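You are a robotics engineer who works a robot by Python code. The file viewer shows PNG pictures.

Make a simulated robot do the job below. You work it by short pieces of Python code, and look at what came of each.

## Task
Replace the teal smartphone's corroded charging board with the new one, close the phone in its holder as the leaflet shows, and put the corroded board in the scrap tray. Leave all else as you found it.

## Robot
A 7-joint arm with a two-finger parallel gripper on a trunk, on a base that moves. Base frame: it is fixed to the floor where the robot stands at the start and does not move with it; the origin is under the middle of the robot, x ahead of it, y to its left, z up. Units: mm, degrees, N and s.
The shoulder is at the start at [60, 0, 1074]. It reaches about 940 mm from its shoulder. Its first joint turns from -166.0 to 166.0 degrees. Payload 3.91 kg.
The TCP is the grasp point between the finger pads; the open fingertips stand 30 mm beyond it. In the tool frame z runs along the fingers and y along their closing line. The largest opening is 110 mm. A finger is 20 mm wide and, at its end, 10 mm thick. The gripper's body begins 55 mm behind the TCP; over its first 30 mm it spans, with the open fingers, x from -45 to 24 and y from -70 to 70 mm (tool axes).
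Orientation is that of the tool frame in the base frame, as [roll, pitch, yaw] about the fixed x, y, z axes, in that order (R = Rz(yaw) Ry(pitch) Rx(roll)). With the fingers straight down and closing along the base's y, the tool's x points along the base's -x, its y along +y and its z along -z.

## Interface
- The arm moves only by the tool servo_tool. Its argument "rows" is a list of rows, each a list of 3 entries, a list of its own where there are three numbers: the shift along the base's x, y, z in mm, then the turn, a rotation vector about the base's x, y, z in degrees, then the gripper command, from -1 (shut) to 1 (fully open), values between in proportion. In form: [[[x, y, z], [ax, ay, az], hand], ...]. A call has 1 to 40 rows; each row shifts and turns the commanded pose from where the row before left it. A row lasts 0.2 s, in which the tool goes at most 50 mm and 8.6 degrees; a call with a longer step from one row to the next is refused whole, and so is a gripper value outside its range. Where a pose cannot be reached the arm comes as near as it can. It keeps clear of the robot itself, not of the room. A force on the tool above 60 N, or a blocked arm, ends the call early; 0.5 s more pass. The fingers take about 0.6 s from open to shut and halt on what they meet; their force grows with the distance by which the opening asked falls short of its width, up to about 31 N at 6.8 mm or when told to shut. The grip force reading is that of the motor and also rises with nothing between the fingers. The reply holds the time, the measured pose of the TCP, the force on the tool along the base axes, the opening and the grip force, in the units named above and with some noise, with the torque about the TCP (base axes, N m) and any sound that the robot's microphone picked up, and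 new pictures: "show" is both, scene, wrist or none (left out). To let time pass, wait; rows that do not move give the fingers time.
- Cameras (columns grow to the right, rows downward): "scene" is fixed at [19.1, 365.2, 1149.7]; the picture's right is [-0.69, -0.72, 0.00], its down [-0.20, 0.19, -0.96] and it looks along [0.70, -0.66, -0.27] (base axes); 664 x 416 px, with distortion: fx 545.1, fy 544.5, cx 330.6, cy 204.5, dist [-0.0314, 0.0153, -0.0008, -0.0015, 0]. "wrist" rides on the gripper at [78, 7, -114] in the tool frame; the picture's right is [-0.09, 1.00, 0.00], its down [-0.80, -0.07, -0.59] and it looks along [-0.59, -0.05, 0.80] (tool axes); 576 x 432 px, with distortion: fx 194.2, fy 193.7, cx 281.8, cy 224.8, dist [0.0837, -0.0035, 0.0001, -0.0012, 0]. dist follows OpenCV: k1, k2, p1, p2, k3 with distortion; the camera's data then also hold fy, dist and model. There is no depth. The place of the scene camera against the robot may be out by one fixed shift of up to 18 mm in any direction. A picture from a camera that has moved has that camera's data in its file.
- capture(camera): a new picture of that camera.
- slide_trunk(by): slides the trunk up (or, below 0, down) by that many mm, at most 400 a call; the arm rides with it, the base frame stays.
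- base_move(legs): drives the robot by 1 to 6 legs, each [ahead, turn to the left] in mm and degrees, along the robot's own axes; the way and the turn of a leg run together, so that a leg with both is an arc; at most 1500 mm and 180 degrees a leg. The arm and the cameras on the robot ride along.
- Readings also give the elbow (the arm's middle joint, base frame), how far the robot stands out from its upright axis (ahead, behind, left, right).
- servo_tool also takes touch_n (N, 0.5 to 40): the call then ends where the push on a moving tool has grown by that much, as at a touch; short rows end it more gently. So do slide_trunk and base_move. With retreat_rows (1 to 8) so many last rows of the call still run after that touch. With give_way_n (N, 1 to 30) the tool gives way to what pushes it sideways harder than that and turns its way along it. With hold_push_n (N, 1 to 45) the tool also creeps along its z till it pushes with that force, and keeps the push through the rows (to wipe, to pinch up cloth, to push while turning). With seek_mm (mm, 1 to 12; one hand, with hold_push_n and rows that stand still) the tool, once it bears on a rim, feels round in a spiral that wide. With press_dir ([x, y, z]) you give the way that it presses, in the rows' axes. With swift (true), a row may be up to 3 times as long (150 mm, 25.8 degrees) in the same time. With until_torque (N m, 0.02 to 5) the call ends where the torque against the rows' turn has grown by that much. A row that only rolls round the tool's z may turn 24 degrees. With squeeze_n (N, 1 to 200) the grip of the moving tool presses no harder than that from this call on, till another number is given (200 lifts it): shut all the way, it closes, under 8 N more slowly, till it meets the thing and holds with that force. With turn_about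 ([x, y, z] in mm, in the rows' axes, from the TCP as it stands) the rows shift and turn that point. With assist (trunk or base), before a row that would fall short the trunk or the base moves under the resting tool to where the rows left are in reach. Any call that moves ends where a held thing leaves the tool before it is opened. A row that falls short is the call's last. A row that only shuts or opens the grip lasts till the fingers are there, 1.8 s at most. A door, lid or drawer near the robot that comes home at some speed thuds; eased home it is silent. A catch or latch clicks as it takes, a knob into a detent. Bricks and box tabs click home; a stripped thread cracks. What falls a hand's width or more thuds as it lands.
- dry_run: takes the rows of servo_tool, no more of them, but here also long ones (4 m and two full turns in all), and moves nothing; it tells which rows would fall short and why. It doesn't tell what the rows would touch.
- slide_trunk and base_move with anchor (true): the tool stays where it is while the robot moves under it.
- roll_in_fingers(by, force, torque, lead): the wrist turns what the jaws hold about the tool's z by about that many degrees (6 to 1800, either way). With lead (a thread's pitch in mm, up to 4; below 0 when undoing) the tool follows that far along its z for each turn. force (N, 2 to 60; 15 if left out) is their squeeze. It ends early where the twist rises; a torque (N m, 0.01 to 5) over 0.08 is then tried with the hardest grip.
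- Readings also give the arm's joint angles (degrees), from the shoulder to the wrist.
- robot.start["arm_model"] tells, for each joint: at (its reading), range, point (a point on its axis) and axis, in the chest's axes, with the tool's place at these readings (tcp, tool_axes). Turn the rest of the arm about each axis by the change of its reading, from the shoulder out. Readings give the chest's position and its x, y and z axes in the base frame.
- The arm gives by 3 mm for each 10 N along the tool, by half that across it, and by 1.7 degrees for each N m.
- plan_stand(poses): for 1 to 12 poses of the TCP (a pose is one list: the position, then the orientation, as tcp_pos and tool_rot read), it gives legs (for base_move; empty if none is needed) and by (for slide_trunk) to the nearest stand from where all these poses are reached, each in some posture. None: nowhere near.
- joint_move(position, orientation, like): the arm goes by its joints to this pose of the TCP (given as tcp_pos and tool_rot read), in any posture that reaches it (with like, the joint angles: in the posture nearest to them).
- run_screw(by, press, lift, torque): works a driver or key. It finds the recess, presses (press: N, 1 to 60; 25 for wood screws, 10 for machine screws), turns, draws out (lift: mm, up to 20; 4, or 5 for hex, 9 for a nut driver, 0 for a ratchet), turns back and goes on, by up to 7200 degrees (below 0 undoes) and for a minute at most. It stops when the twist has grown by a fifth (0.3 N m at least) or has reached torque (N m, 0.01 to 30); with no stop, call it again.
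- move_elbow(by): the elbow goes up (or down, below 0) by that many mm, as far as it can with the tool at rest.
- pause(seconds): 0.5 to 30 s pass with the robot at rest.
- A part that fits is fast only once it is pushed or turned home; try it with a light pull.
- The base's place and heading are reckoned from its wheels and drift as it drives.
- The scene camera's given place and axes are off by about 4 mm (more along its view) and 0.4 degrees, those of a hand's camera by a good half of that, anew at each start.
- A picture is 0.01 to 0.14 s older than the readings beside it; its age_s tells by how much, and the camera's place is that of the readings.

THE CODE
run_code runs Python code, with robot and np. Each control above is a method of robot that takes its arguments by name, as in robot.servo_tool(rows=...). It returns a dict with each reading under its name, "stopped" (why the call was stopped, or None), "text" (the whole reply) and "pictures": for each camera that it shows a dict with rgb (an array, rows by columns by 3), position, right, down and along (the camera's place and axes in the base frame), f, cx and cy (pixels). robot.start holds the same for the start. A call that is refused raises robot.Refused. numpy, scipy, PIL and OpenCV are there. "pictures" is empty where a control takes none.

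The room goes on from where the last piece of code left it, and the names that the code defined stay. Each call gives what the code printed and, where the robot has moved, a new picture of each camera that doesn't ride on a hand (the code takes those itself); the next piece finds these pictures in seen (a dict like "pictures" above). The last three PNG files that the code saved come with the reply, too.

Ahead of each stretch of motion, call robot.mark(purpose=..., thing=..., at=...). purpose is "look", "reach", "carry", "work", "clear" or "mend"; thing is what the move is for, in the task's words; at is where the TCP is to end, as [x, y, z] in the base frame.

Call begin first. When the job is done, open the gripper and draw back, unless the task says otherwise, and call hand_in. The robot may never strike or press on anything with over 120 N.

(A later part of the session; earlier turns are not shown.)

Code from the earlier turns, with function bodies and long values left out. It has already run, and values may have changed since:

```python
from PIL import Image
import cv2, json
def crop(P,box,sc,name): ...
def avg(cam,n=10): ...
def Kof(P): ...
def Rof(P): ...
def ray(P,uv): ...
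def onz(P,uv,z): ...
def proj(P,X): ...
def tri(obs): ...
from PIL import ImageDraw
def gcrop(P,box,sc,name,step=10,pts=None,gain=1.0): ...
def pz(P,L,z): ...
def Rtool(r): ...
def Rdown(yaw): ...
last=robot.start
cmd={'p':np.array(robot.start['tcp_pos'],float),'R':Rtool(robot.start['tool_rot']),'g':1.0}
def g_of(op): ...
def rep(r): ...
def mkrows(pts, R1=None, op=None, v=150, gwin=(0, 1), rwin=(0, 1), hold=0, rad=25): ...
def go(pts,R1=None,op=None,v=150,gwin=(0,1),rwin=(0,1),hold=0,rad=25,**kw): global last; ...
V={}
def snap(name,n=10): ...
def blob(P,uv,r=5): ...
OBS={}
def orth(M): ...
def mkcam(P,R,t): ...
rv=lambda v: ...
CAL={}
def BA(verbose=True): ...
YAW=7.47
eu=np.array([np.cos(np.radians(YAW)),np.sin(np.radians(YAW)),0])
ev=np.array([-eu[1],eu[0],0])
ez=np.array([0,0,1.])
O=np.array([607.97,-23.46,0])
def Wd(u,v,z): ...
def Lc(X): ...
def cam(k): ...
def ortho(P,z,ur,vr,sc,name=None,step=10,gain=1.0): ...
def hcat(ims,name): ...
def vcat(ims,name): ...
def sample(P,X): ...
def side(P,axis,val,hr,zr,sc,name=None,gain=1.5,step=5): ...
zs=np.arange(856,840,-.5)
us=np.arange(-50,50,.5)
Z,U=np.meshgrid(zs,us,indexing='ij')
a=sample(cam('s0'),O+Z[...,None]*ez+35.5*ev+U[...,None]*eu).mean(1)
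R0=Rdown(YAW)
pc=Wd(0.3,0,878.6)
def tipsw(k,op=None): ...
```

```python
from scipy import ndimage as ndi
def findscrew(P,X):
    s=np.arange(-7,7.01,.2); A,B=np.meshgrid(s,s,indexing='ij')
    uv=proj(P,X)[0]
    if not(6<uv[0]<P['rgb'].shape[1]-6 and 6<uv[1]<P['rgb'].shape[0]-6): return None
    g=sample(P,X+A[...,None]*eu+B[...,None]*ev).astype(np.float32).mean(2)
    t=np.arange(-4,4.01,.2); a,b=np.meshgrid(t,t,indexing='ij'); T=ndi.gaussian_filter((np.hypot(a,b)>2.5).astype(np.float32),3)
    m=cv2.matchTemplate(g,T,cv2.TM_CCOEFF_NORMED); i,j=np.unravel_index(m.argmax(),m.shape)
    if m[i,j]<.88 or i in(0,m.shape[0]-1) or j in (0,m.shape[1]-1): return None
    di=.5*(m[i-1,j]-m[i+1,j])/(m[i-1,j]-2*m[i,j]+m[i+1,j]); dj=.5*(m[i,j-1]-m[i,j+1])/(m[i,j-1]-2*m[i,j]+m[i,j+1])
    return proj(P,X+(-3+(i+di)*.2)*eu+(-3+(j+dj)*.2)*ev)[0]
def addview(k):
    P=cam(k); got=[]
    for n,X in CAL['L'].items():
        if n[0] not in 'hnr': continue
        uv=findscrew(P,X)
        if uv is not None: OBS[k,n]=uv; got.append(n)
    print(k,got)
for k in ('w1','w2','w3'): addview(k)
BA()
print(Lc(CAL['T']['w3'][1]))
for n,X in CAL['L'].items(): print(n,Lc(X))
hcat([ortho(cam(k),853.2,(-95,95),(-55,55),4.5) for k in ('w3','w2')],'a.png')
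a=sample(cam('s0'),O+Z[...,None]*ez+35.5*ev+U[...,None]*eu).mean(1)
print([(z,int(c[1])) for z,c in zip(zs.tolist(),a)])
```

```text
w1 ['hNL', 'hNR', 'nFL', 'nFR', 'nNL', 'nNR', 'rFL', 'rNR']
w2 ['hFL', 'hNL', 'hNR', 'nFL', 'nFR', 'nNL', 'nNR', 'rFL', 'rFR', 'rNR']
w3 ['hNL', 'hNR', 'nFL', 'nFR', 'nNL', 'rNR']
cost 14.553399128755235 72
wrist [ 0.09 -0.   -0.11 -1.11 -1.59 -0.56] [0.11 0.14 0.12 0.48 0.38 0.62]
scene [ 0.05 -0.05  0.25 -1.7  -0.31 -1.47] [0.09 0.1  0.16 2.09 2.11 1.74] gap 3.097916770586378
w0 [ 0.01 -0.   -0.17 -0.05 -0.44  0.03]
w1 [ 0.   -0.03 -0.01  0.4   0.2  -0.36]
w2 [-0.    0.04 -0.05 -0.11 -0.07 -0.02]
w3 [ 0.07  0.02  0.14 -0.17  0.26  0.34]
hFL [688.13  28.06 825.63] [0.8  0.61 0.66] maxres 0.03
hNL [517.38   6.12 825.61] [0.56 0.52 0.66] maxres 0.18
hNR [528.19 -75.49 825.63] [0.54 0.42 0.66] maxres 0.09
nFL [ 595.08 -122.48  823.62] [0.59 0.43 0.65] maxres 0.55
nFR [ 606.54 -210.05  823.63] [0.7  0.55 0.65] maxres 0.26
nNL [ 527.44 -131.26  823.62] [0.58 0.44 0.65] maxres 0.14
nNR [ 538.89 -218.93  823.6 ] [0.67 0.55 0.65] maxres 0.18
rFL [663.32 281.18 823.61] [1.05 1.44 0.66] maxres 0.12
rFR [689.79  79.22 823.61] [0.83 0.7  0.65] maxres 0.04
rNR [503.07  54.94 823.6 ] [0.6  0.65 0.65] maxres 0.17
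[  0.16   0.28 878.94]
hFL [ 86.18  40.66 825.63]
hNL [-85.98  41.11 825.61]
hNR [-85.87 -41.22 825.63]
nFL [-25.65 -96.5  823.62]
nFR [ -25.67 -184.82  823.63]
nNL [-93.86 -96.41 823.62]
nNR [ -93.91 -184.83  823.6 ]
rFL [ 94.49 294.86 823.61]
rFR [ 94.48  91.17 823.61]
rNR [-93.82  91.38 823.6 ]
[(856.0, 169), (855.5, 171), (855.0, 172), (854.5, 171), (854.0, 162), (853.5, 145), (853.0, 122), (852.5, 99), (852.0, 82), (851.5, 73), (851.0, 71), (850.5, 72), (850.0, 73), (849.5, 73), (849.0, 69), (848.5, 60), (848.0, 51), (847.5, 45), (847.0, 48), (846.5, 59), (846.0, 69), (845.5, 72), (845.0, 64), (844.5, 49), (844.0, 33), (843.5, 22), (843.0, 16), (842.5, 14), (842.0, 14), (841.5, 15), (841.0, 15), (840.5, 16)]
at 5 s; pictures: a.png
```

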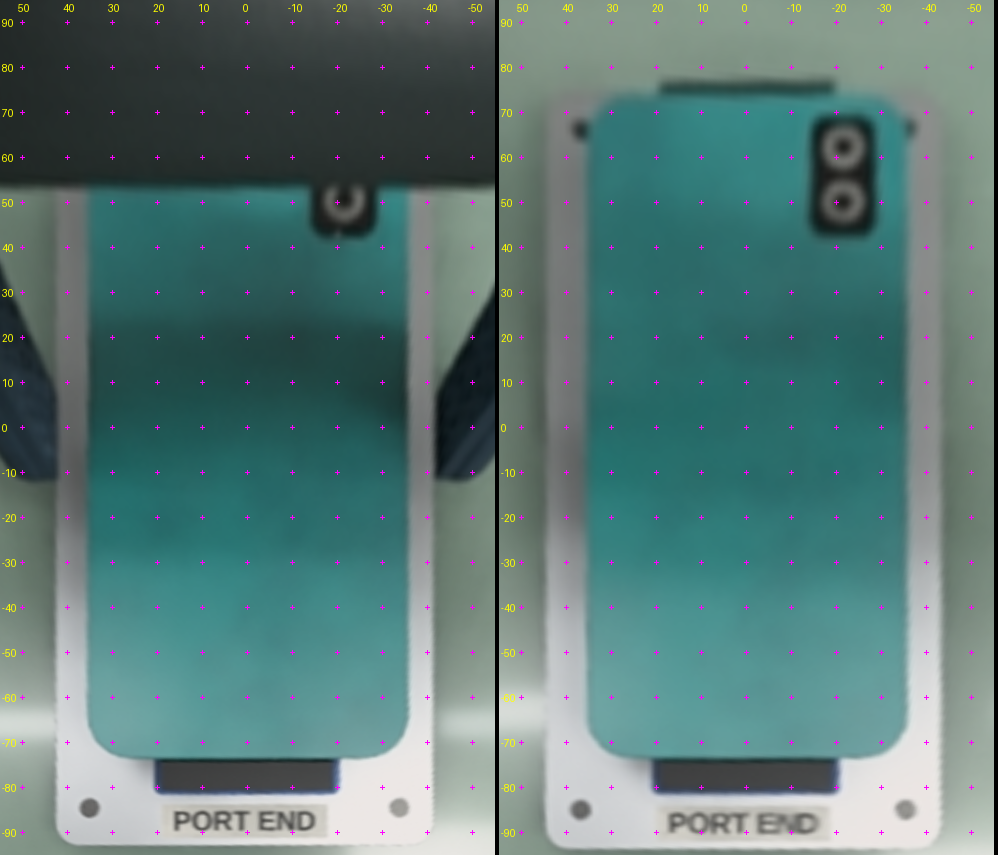

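```python
def grip(op,n=1,**kw):
    global last
    g=g_of(op); r=robot.servo_tool(rows=[[[0,0,0],[0,0,0],g]]*n,**kw); cmd['g']=g; last=r; rep(r); return r
robot.mark(purpose='work',thing="teal smartphone's back cover",at=(pc+14*ez).tolist())
grip(0,2)
snap('w4'); 
go(pc+14*ez,v=12,hold=2)
snap('w5'); V['s5']=avg('scene',8)
gcrop(V['s5'],(170,230,300,320),9,'a.png',gain=1.5)
gcrop(V['w5'],(0,0,576,300),2.4,'b.png',step=50)
```

```text
t 6.4 tcp [607.1, -23.4, 880.0] rot [-180.0, -0.2, -172.7] F [0.0, 0.3, 0.1] T [0.04, -0.01, 0.02] open 70.5 gf 31.7 stopped None
   | mean force: [-0.02, -0.34, 0.28]
   | joints allow a turn about the tool's z of: [220.0, -210.0]
t 8.1 tcp [607.7, -23.7, 893.4] rot [-180.0, -0.2, -172.6] F [-0.2, -0.4, -1.0] T [0.02, 0.0, 0.0] open 70.6 gf 30.0 stopped None
   | mean force: [0.24, -0.14, -0.51]
   | joints allow a turn about the tool's z of: [220.0, -210.0]
   | heard: pop
   aim [608.27 -23.42 892.6 ] err [-0.57 -0.28  0.8 ] rerr [-0.03  0.2  -0.07]
at 8 s; pictures: scene, a.png, b.png
```

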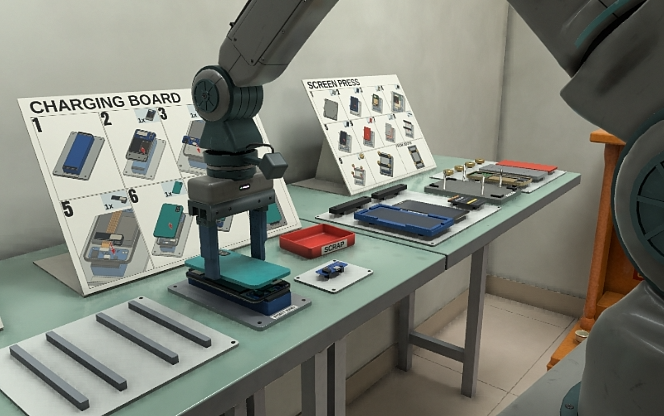

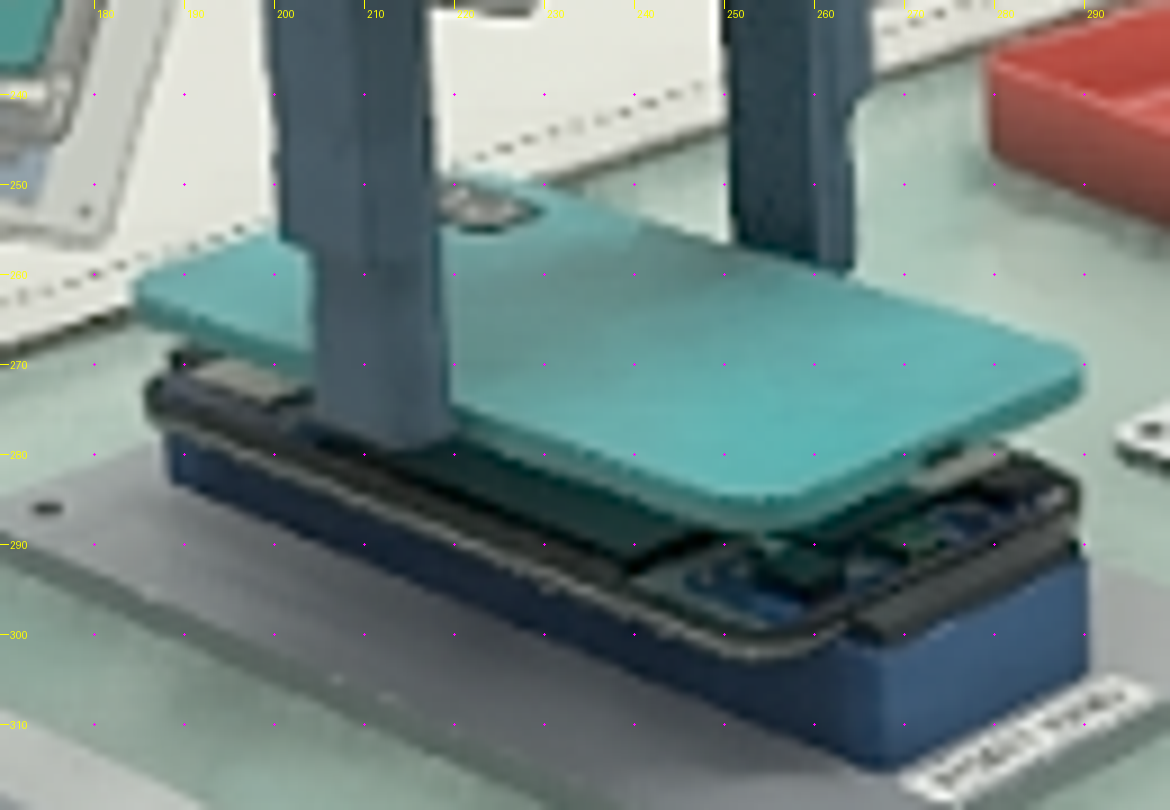

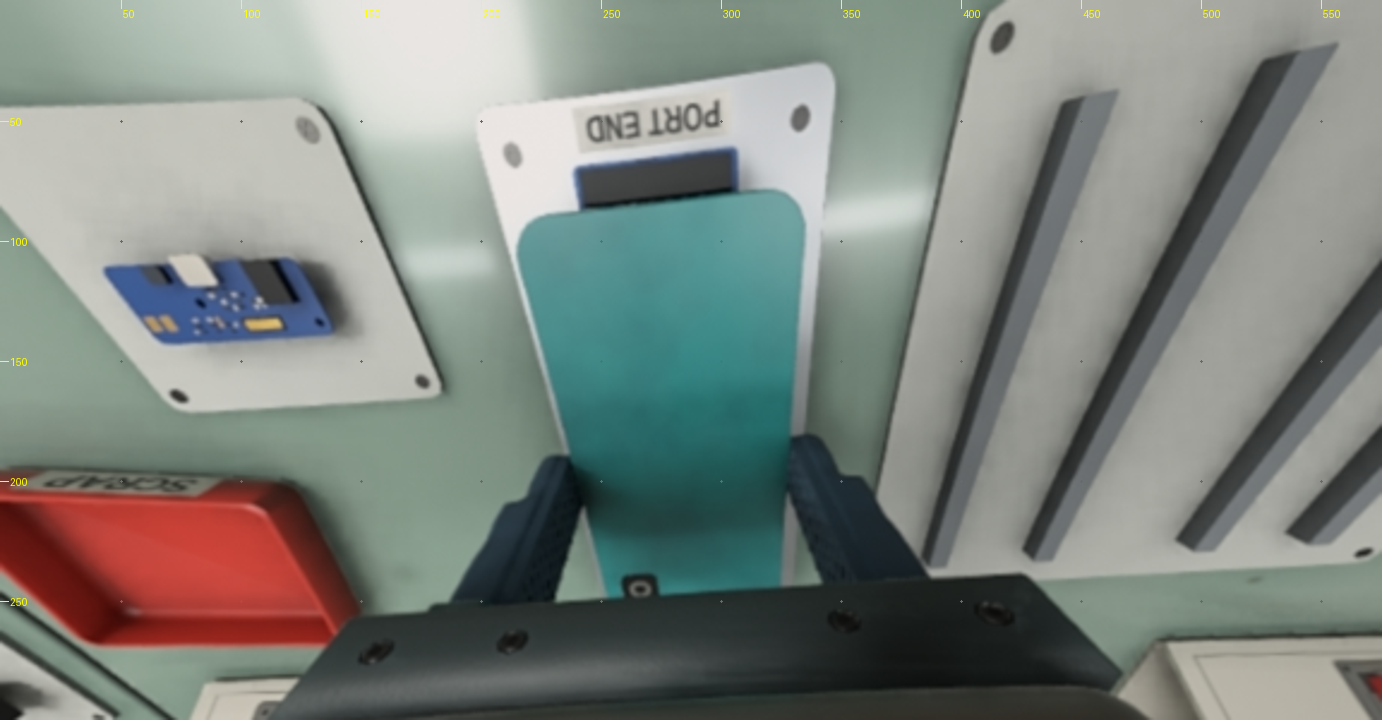

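```python
pcr=Wd(0.3,138.4,862.6)
robot.mark(purpose='carry',thing="teal smartphone's back cover",at=pcr.tolist())
go([Wd(0.3,15,902),Wd(0.3,138.4,895),pcr+6*ez],v=100,hold=1)
snap('w6'); V['s6']=avg('scene',10)
addview('w5');addview('w6');BA(False); print(Lc(CAL['T']['w5'][1]),Lc(CAL['T']['w6'][1]))
gcrop(V['s6'],(170,240,300,320),10,'a.png',gain=1.6)
gcrop(V['w6'],(0,0,576,300),2.4,'b.png',step=50,gain=1.3)
hcat([ortho(cam(k),850,(-85,85),(-45,45),6,gain=1.6) for k in ('w6','s6')],'c.png')
```

```text
t 10.4 tcp [589.5, 112.0, 868.4] rot [-180.0, -0.2, -172.7] F [0.2, -1.1, 0.5] T [0.02, 0.04, 0.01] open 70.5 gf 31.0 stopped None
   | joints allow a turn about the tool's z of: [210.0, -220.0]
   aim [590.27 113.8  868.6 ] err [-0.77 -1.8  -0.2 ] rerr [-0.03  0.2  -0.17]
w5 ['hNL', 'hNR', 'nFL', 'nFR', 'nNL', 'rFL', 'rNR']
w6 ['hNL', 'rNR']
[  0.57  -0.23 892.65] [ -0.09 138.37 868.25]
at 10 s; pictures: scene, a.png, b.png, c.png
```

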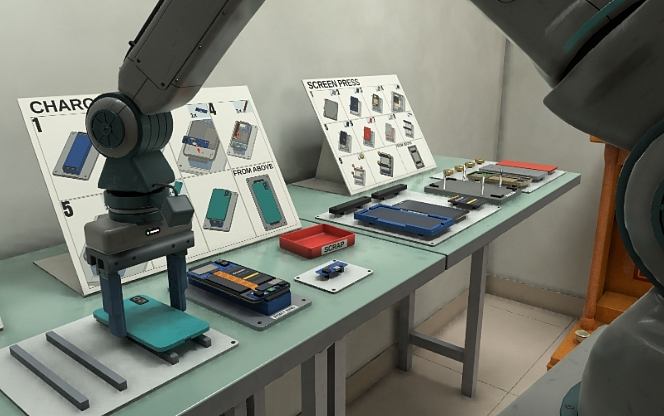

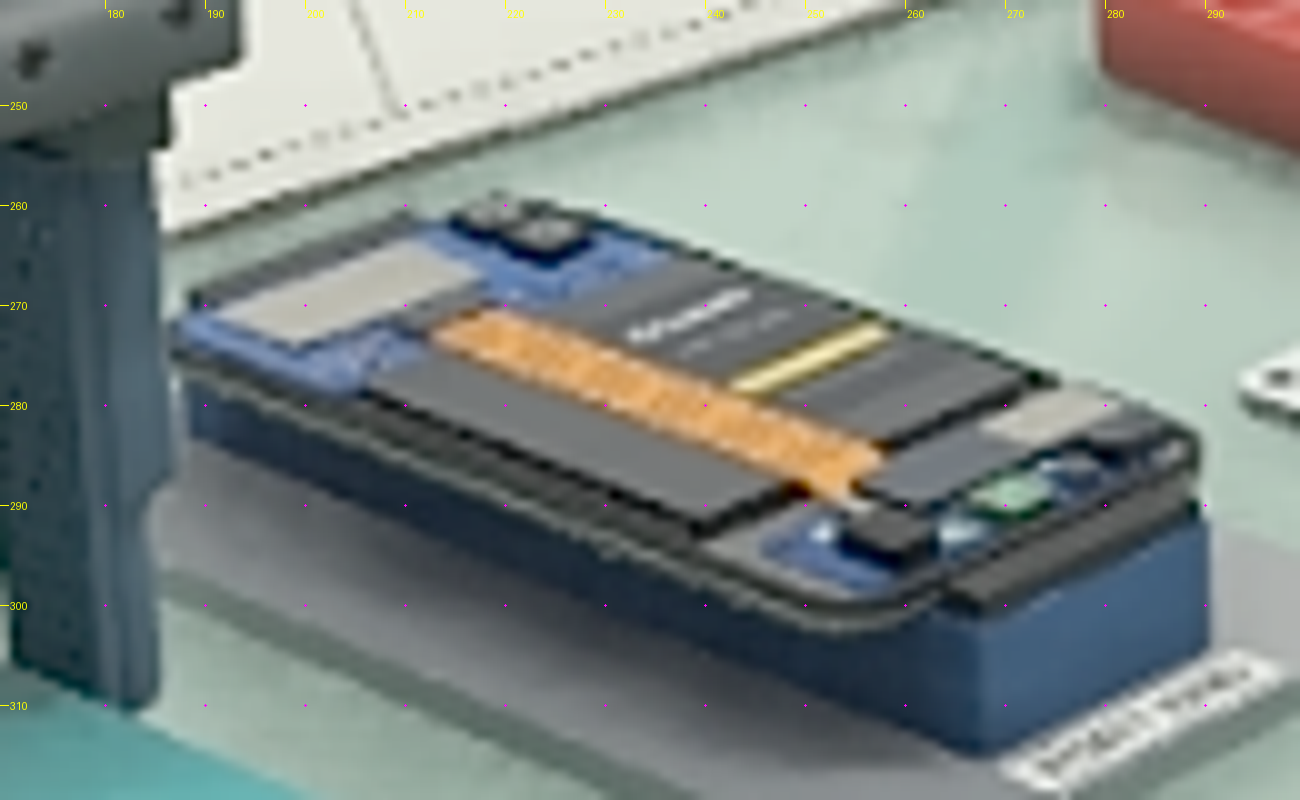

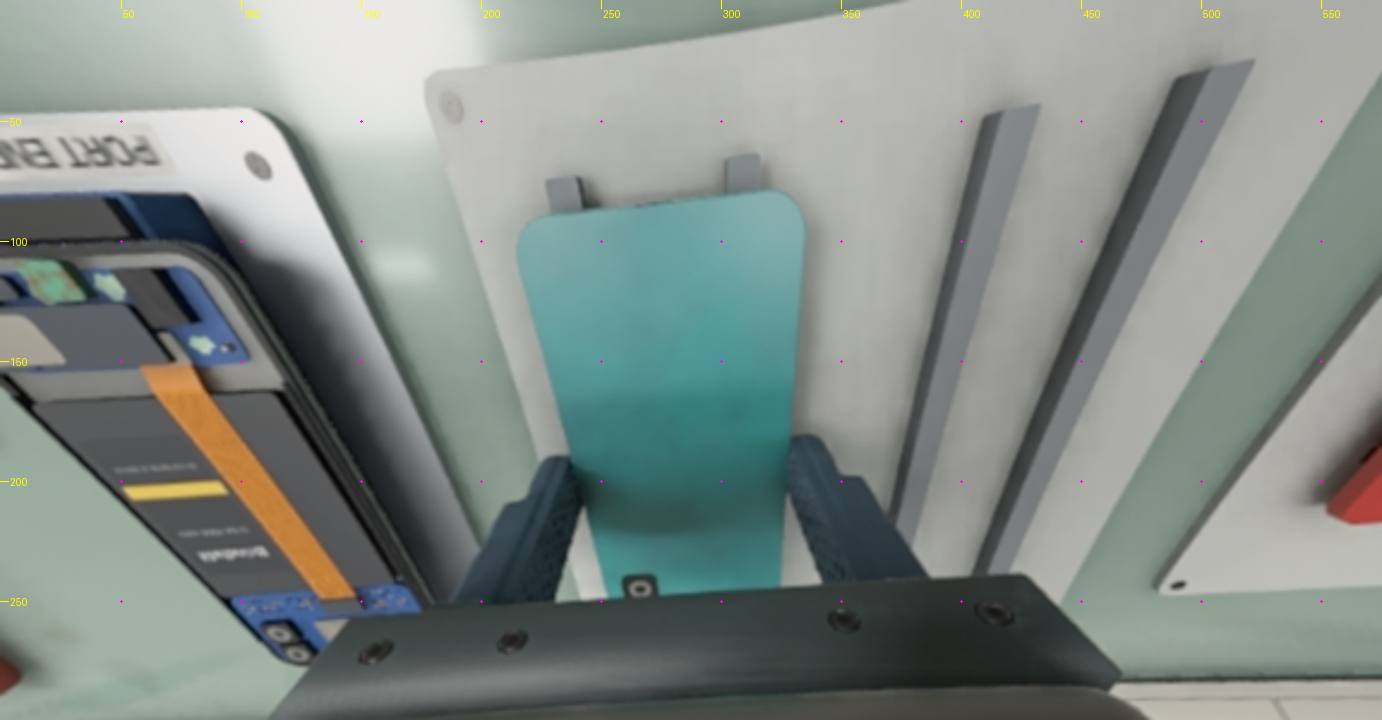

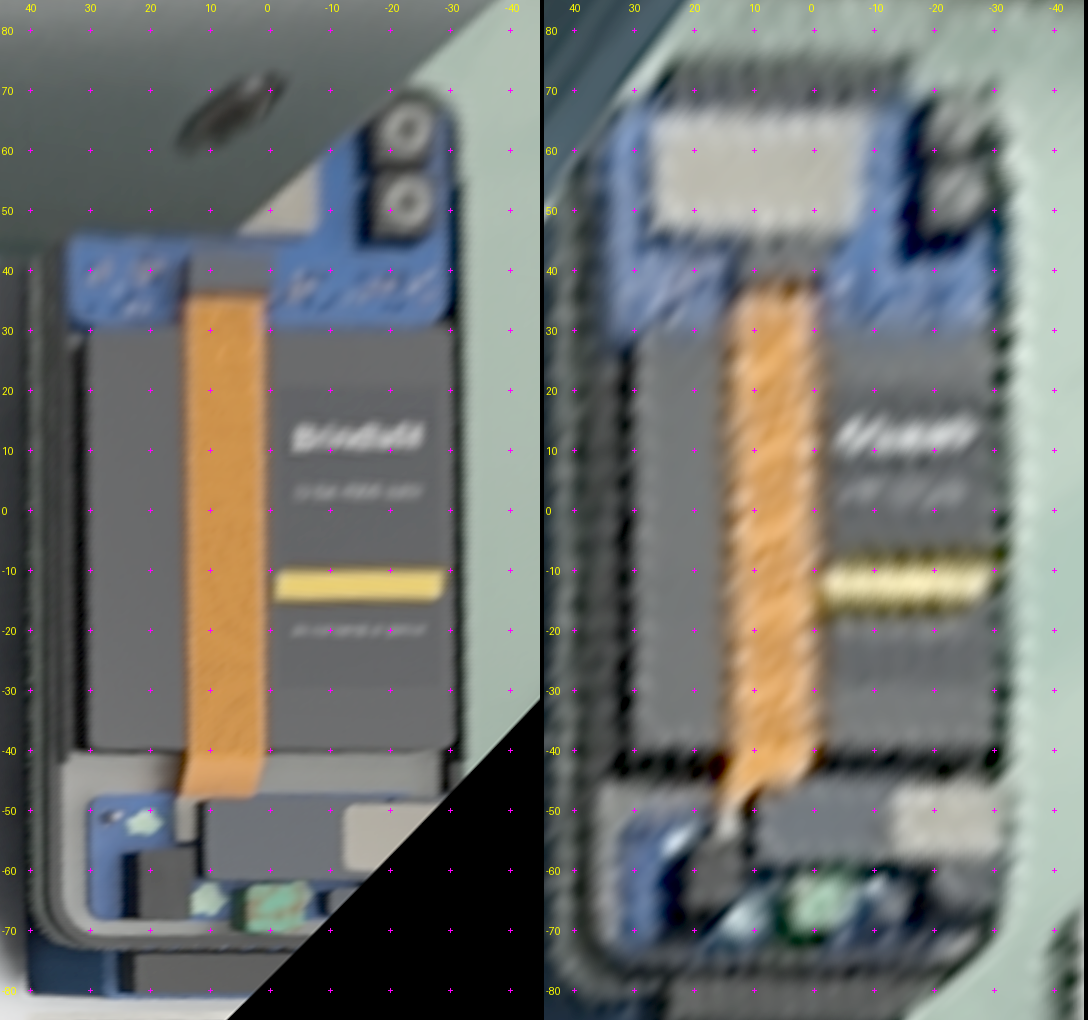

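```python
go(pcr-0.3*ez,v=8,hold=2,touch_n=3)
snap('w7')
```

```text
t 11.8 tcp [590.6, 113.6, 865.6] rot [-180.0, -0.1, -172.7] F [0.5, -0.3, 2.1] T [-0.01, -0.09, -0.01] open 70.5 gf 31.0 stopped stopped in row 4: the force on the tool changed by as much as was asked; the commanded pose now lies on the row's line, as far along as the tool got
   | joints allow a turn about the tool's z of: [210.0, -220.0]
   | stopped in row 4: the force on the tool changed by as much as was asked; the commanded pose now lies on the row's line, as far along as the tool got
   aim [590.27 113.8  862.3 ] err [ 0.33 -0.2   3.3 ] rerr [-0.01  0.1  -0.17]
at 12 s; pictures: scene
```

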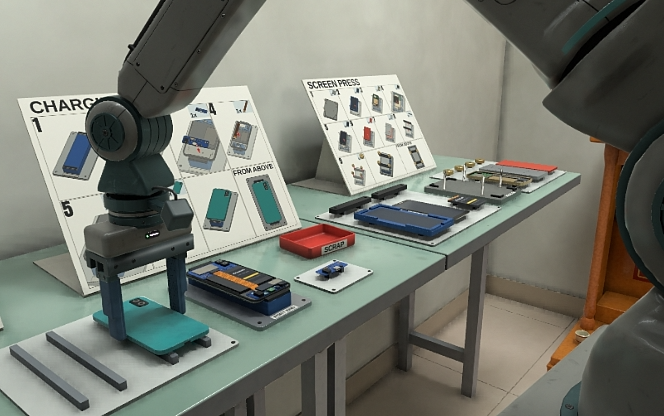

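```python
cmd['p']=Wd(0.3,138.4,865.3); V['w7']['cmd']=dict(cmd)
X=onz(cam('w6'),(490.6,243.3),823.6); CAL['L']['rX']=X; print(Lc(X))
for k in ('w2','w6','w7'): addview(k)
OBS['w0','rX']=np.array([573.5,239.5]) if False else None
OBS={k:v for k,v in OBS.items() if v is not None}
BA(False); print(Lc(CAL['T']['w6'][1]),Lc(CAL['T']['w7'][1]))
V['s7']=avg('scene',10)
vcat([side(cam(k),'v',138.4+35.5,(-90,90),(822,850),7,gain=1.6) for k in ('s6','s7')]+[side(cam(k),'u',-73.6,(90,190),(822,850),7,gain=1.6) for k in ('s6','s7')],'a.png')
gcrop(V['s7'],(80,280,230,375),9,'b.png',gain=1.4)
```

```text
[ 83.34 342.58 823.6 ]
w2 ['hFL', 'hNL', 'hNR', 'nFL', 'nFR', 'nNL', 'nNR', 'rFL', 'rFR', 'rNR']
w6 ['hNL', 'rNR', 'rX']
w7 ['hNL', 'rNR', 'rX']
[ -0.2  138.25 868.45] [  0.51 138.65 864.73]
at 12 s; pictures: a.png, b.png
```

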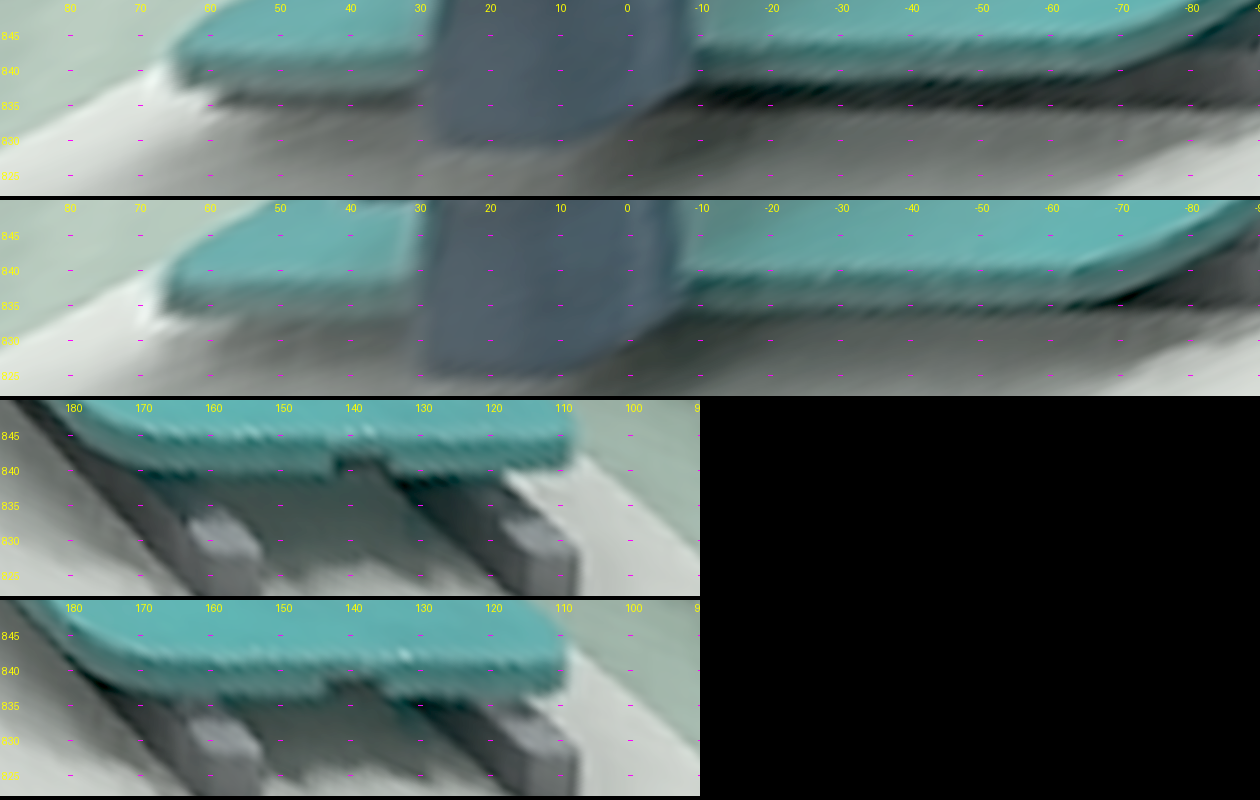

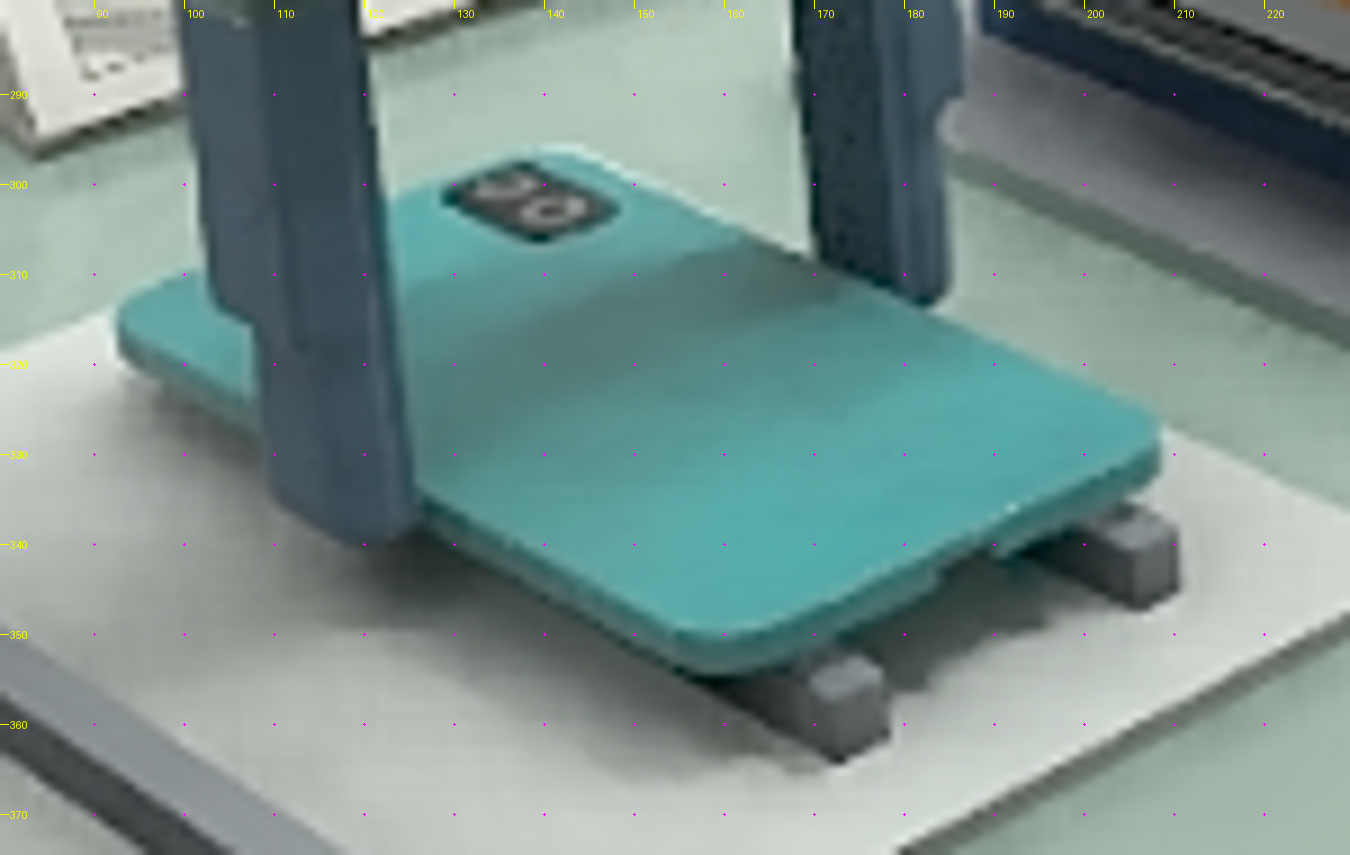

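```python
go(cmd['p']-1.5*ez,v=5,hold=3)
snap('w8'); V['s8']=avg('scene',10); addview('w8'); BA(False); print(Lc(CAL['T']['w8'][1]))
vcat([side(cam(k),'v',138.4+35.5,(-90,90),(822,850),7,gain=1.6) for k in ('s7','s8')]+[side(cam(k),'u',-73.6,(90,190),(822,850),7,gain=1.6) for k in ('s7','s8')],'a.png')
```

```text
t 12.8 tcp [590.2, 113.1, 865.3] rot [-180.0, 0.2, -172.6] F [0.0, 0.7, 1.6] T [-0.06, -0.18, 0.06] open 70.5 gf 30.4 stopped None
   | mean force: [0.42, 0.6, 1.78]
   | joints allow a turn about the tool's z of: [210.0, -220.0]
   aim [590.27 113.8  863.8 ] err [-0.07 -0.7   1.5 ] rerr [ 0.03 -0.2  -0.07]
w8 ['hNL', 'rNR', 'rX']
[  0.24 138.32 864.19]
at 13 s; pictures: scene, a.png
```

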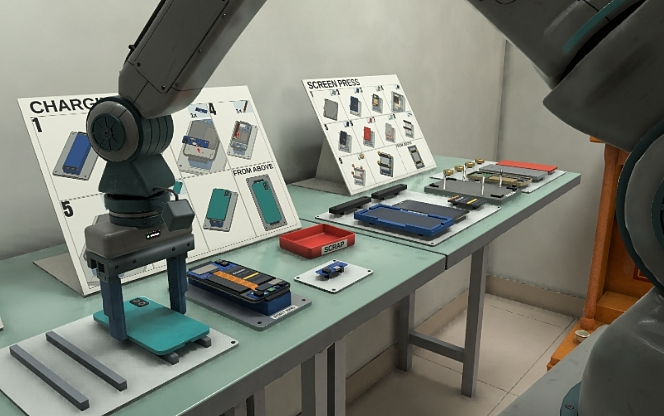

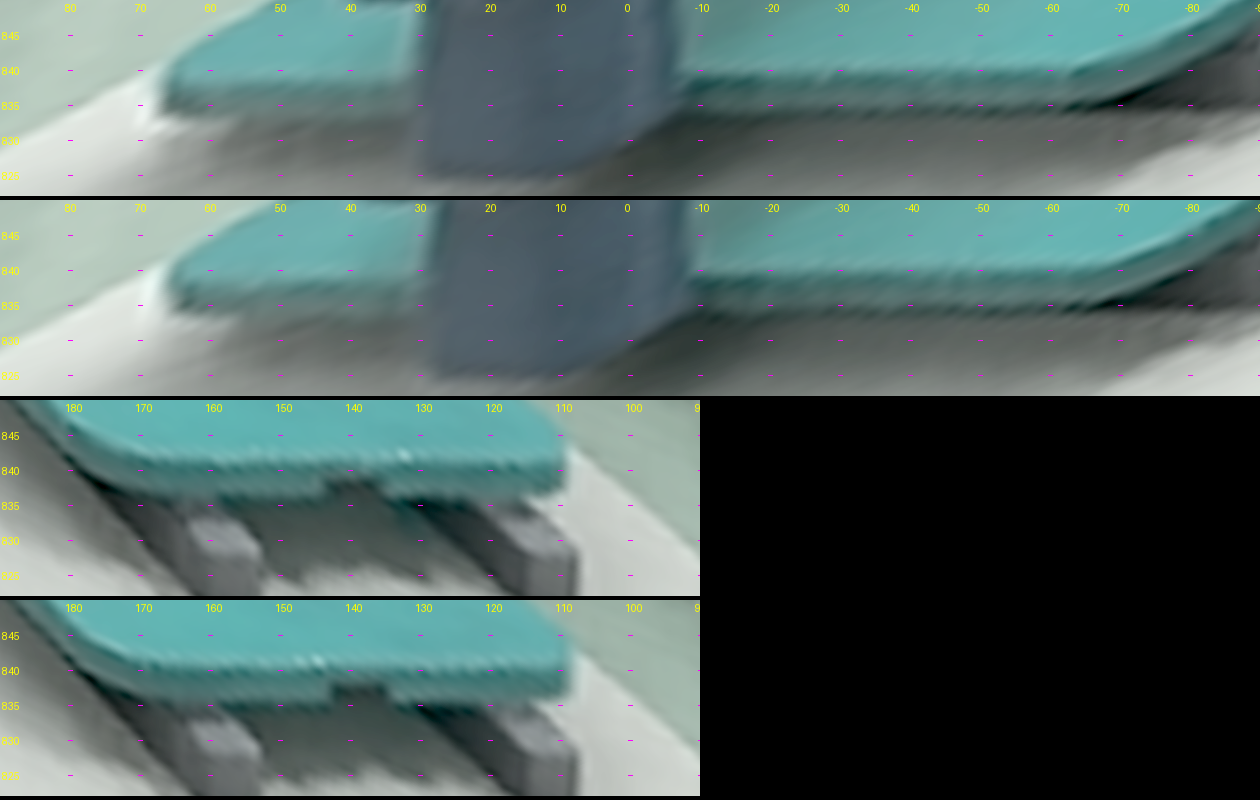

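```python
robot.mark(purpose='clear',thing="teal smartphone's back cover",at=Wd(0.3,138.4,890).tolist())
grip(84,1)
robot.mark(purpose='reach',thing="speaker over the charging board",at=Wd(-54,-9,890).tolist())
go([Wd(0.3,138.4,894),Wd(-20,35,892)],v=100,hold=1,rad=18)
snap('w9',16); V['s9']=avg('scene',16); addview('w9'); BA(False); print(Lc(CAL['T']['w9'][1]))
gcrop(V['w9'],(0,0,576,300),2.4,'a.png',step=50,gain=1.3)
vcat([ortho(cam(k),850,(-80,-30),(-42,42),12,gain=1.6,step=5) for k in ('w9','s9')],'b.png')
gcrop(V['s9'],(230,270,295,310),20,'c.png',gain=1.8,step=5)
```

```text
t 13.4 tcp [590.0, 112.5, 863.9] rot [-179.9, 0.3, -172.6] F [0.5, 0.4, -0.9] T [-0.02, -0.03, -0.03] open 84.6 gf 0.0 stopped None
   | mean force: [0.32, 0.3, 0.71]
   | joints allow a turn about the tool's z of: [210.0, -220.0]
t 15.2 tcp [582.2, 6.2, 891.0] rot [-180.0, 0.3, -172.6] F [1.2, -0.5, -0.1] T [-0.02, 0.01, -0.02] open 84.6 gf 0.1 stopped None
   | joints allow a turn about the tool's z of: [230.0, -210.0]
   aim [583.59   8.64 892.  ] err [-1.39 -2.44 -1.  ] rerr [ 0.04 -0.3  -0.07]
w9 ['hNL', 'hNR', 'nFL', 'nFR', 'nNL', 'rFL', 'rNR']
[-20.51  34.04 891.16]
at 15 s; pictures: scene, a.png, b.png, c.png
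```

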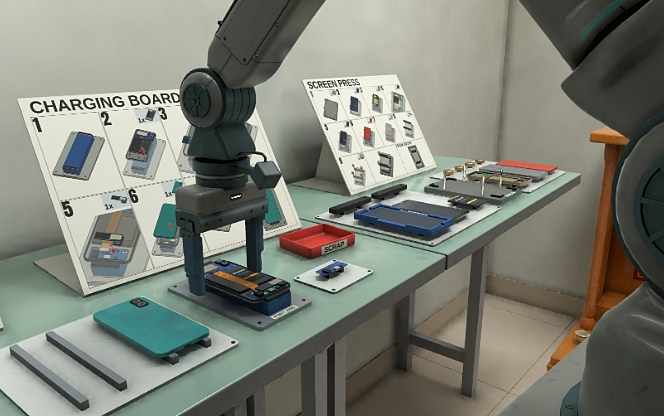

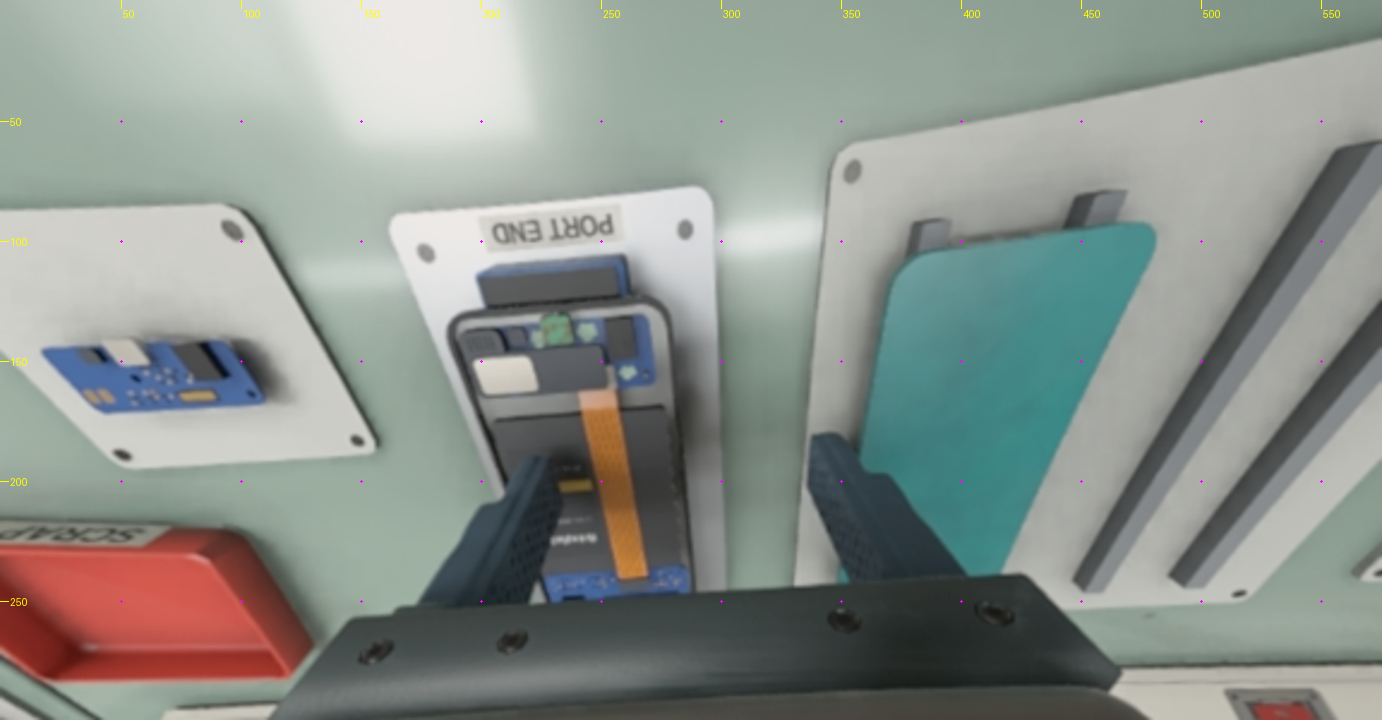

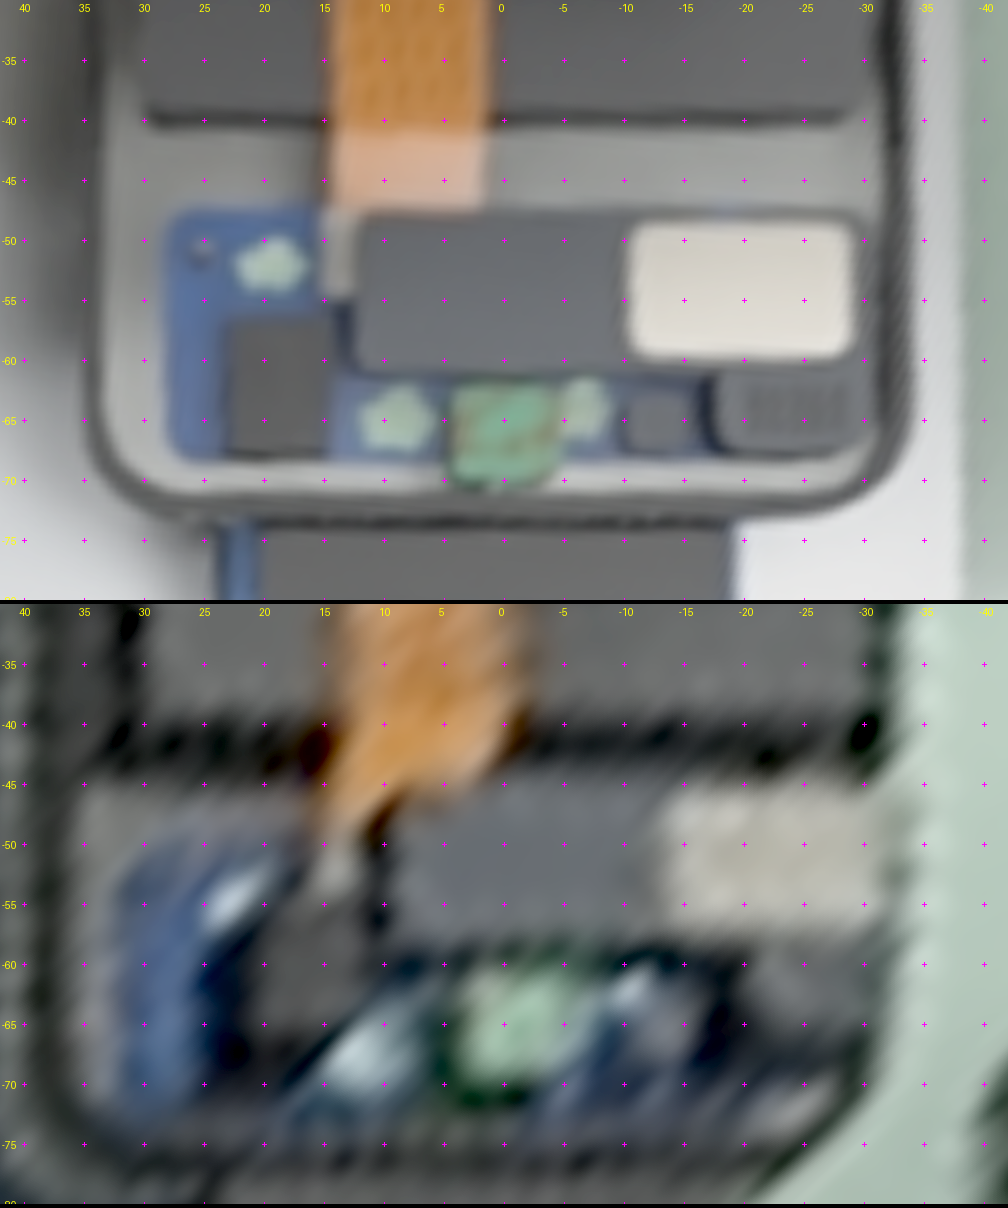

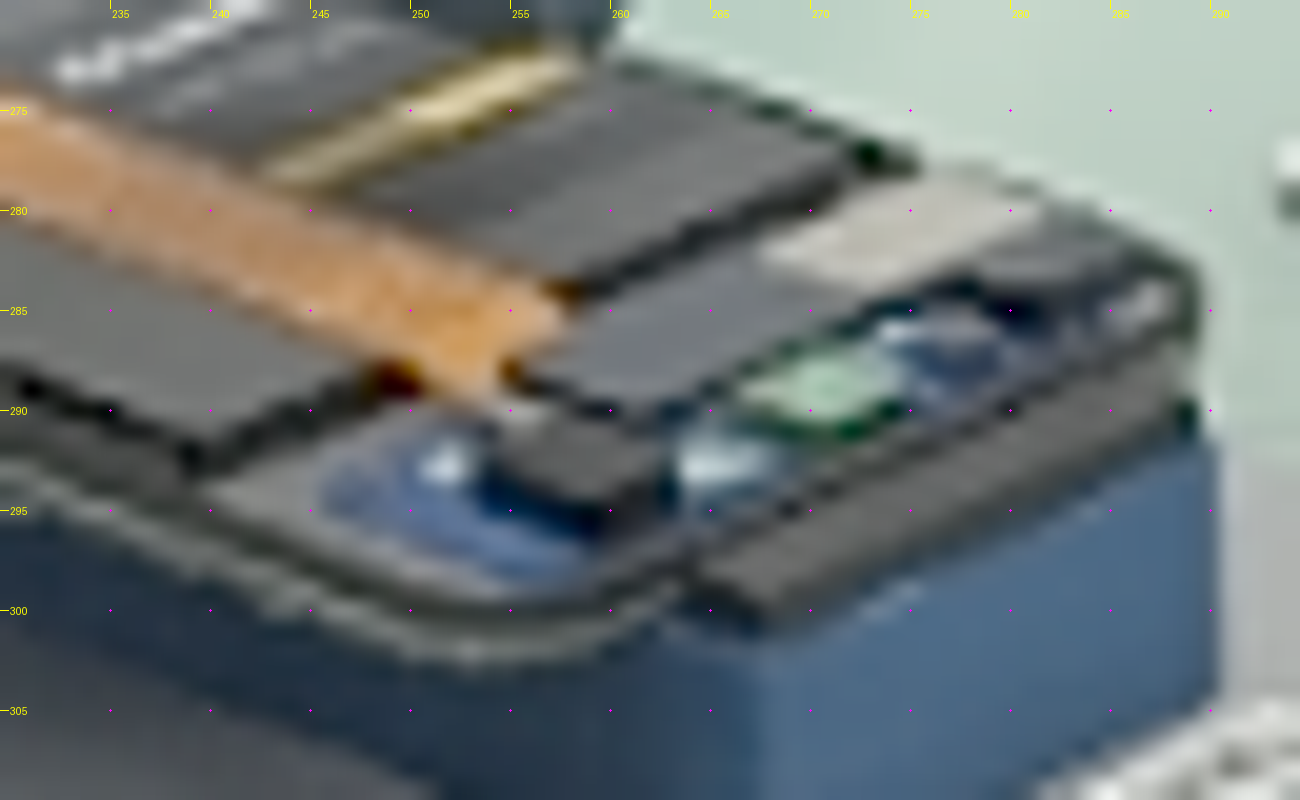

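```python
vcat([ortho(cam(k),850,(-80,-30),(-42,42),12,gain=1.6,step=5) for k in ('w6','w8')],'a.png')
for k in ('w6','w8','w9','s9'): print(k,Lc(cam(k)['position']))
gcrop(V['w6'],(0,90,130,180),10,'b.png',gain=1.8,step=10)
ims=[ortho(cam(k),835,(-80,-42),(-175,-105),9,gain=1.5,step=5) for k in ('w1','w2','w3','w5','w9','s0')]
hcat(ims[:2],'t1.png');hcat(ims[2:4],'t2.png');hcat(ims[4:],'t3.png')
t=[Image.open(f't{i}.png').copy() for i in (1,2,3)]
import os
for i in (1,2,3): os.remove(f't{i}.png')
vcat(t,'c.png')
```

```text
w6 [-77.17 143.37 982.78]
w8 [-76.83 143.15 978.74]
w9 [ -97.96   39.08 1005.37]
s9 [-535.45  461.31 1148.48]
at 15 s; pictures: a.png, b.png, c.png
```

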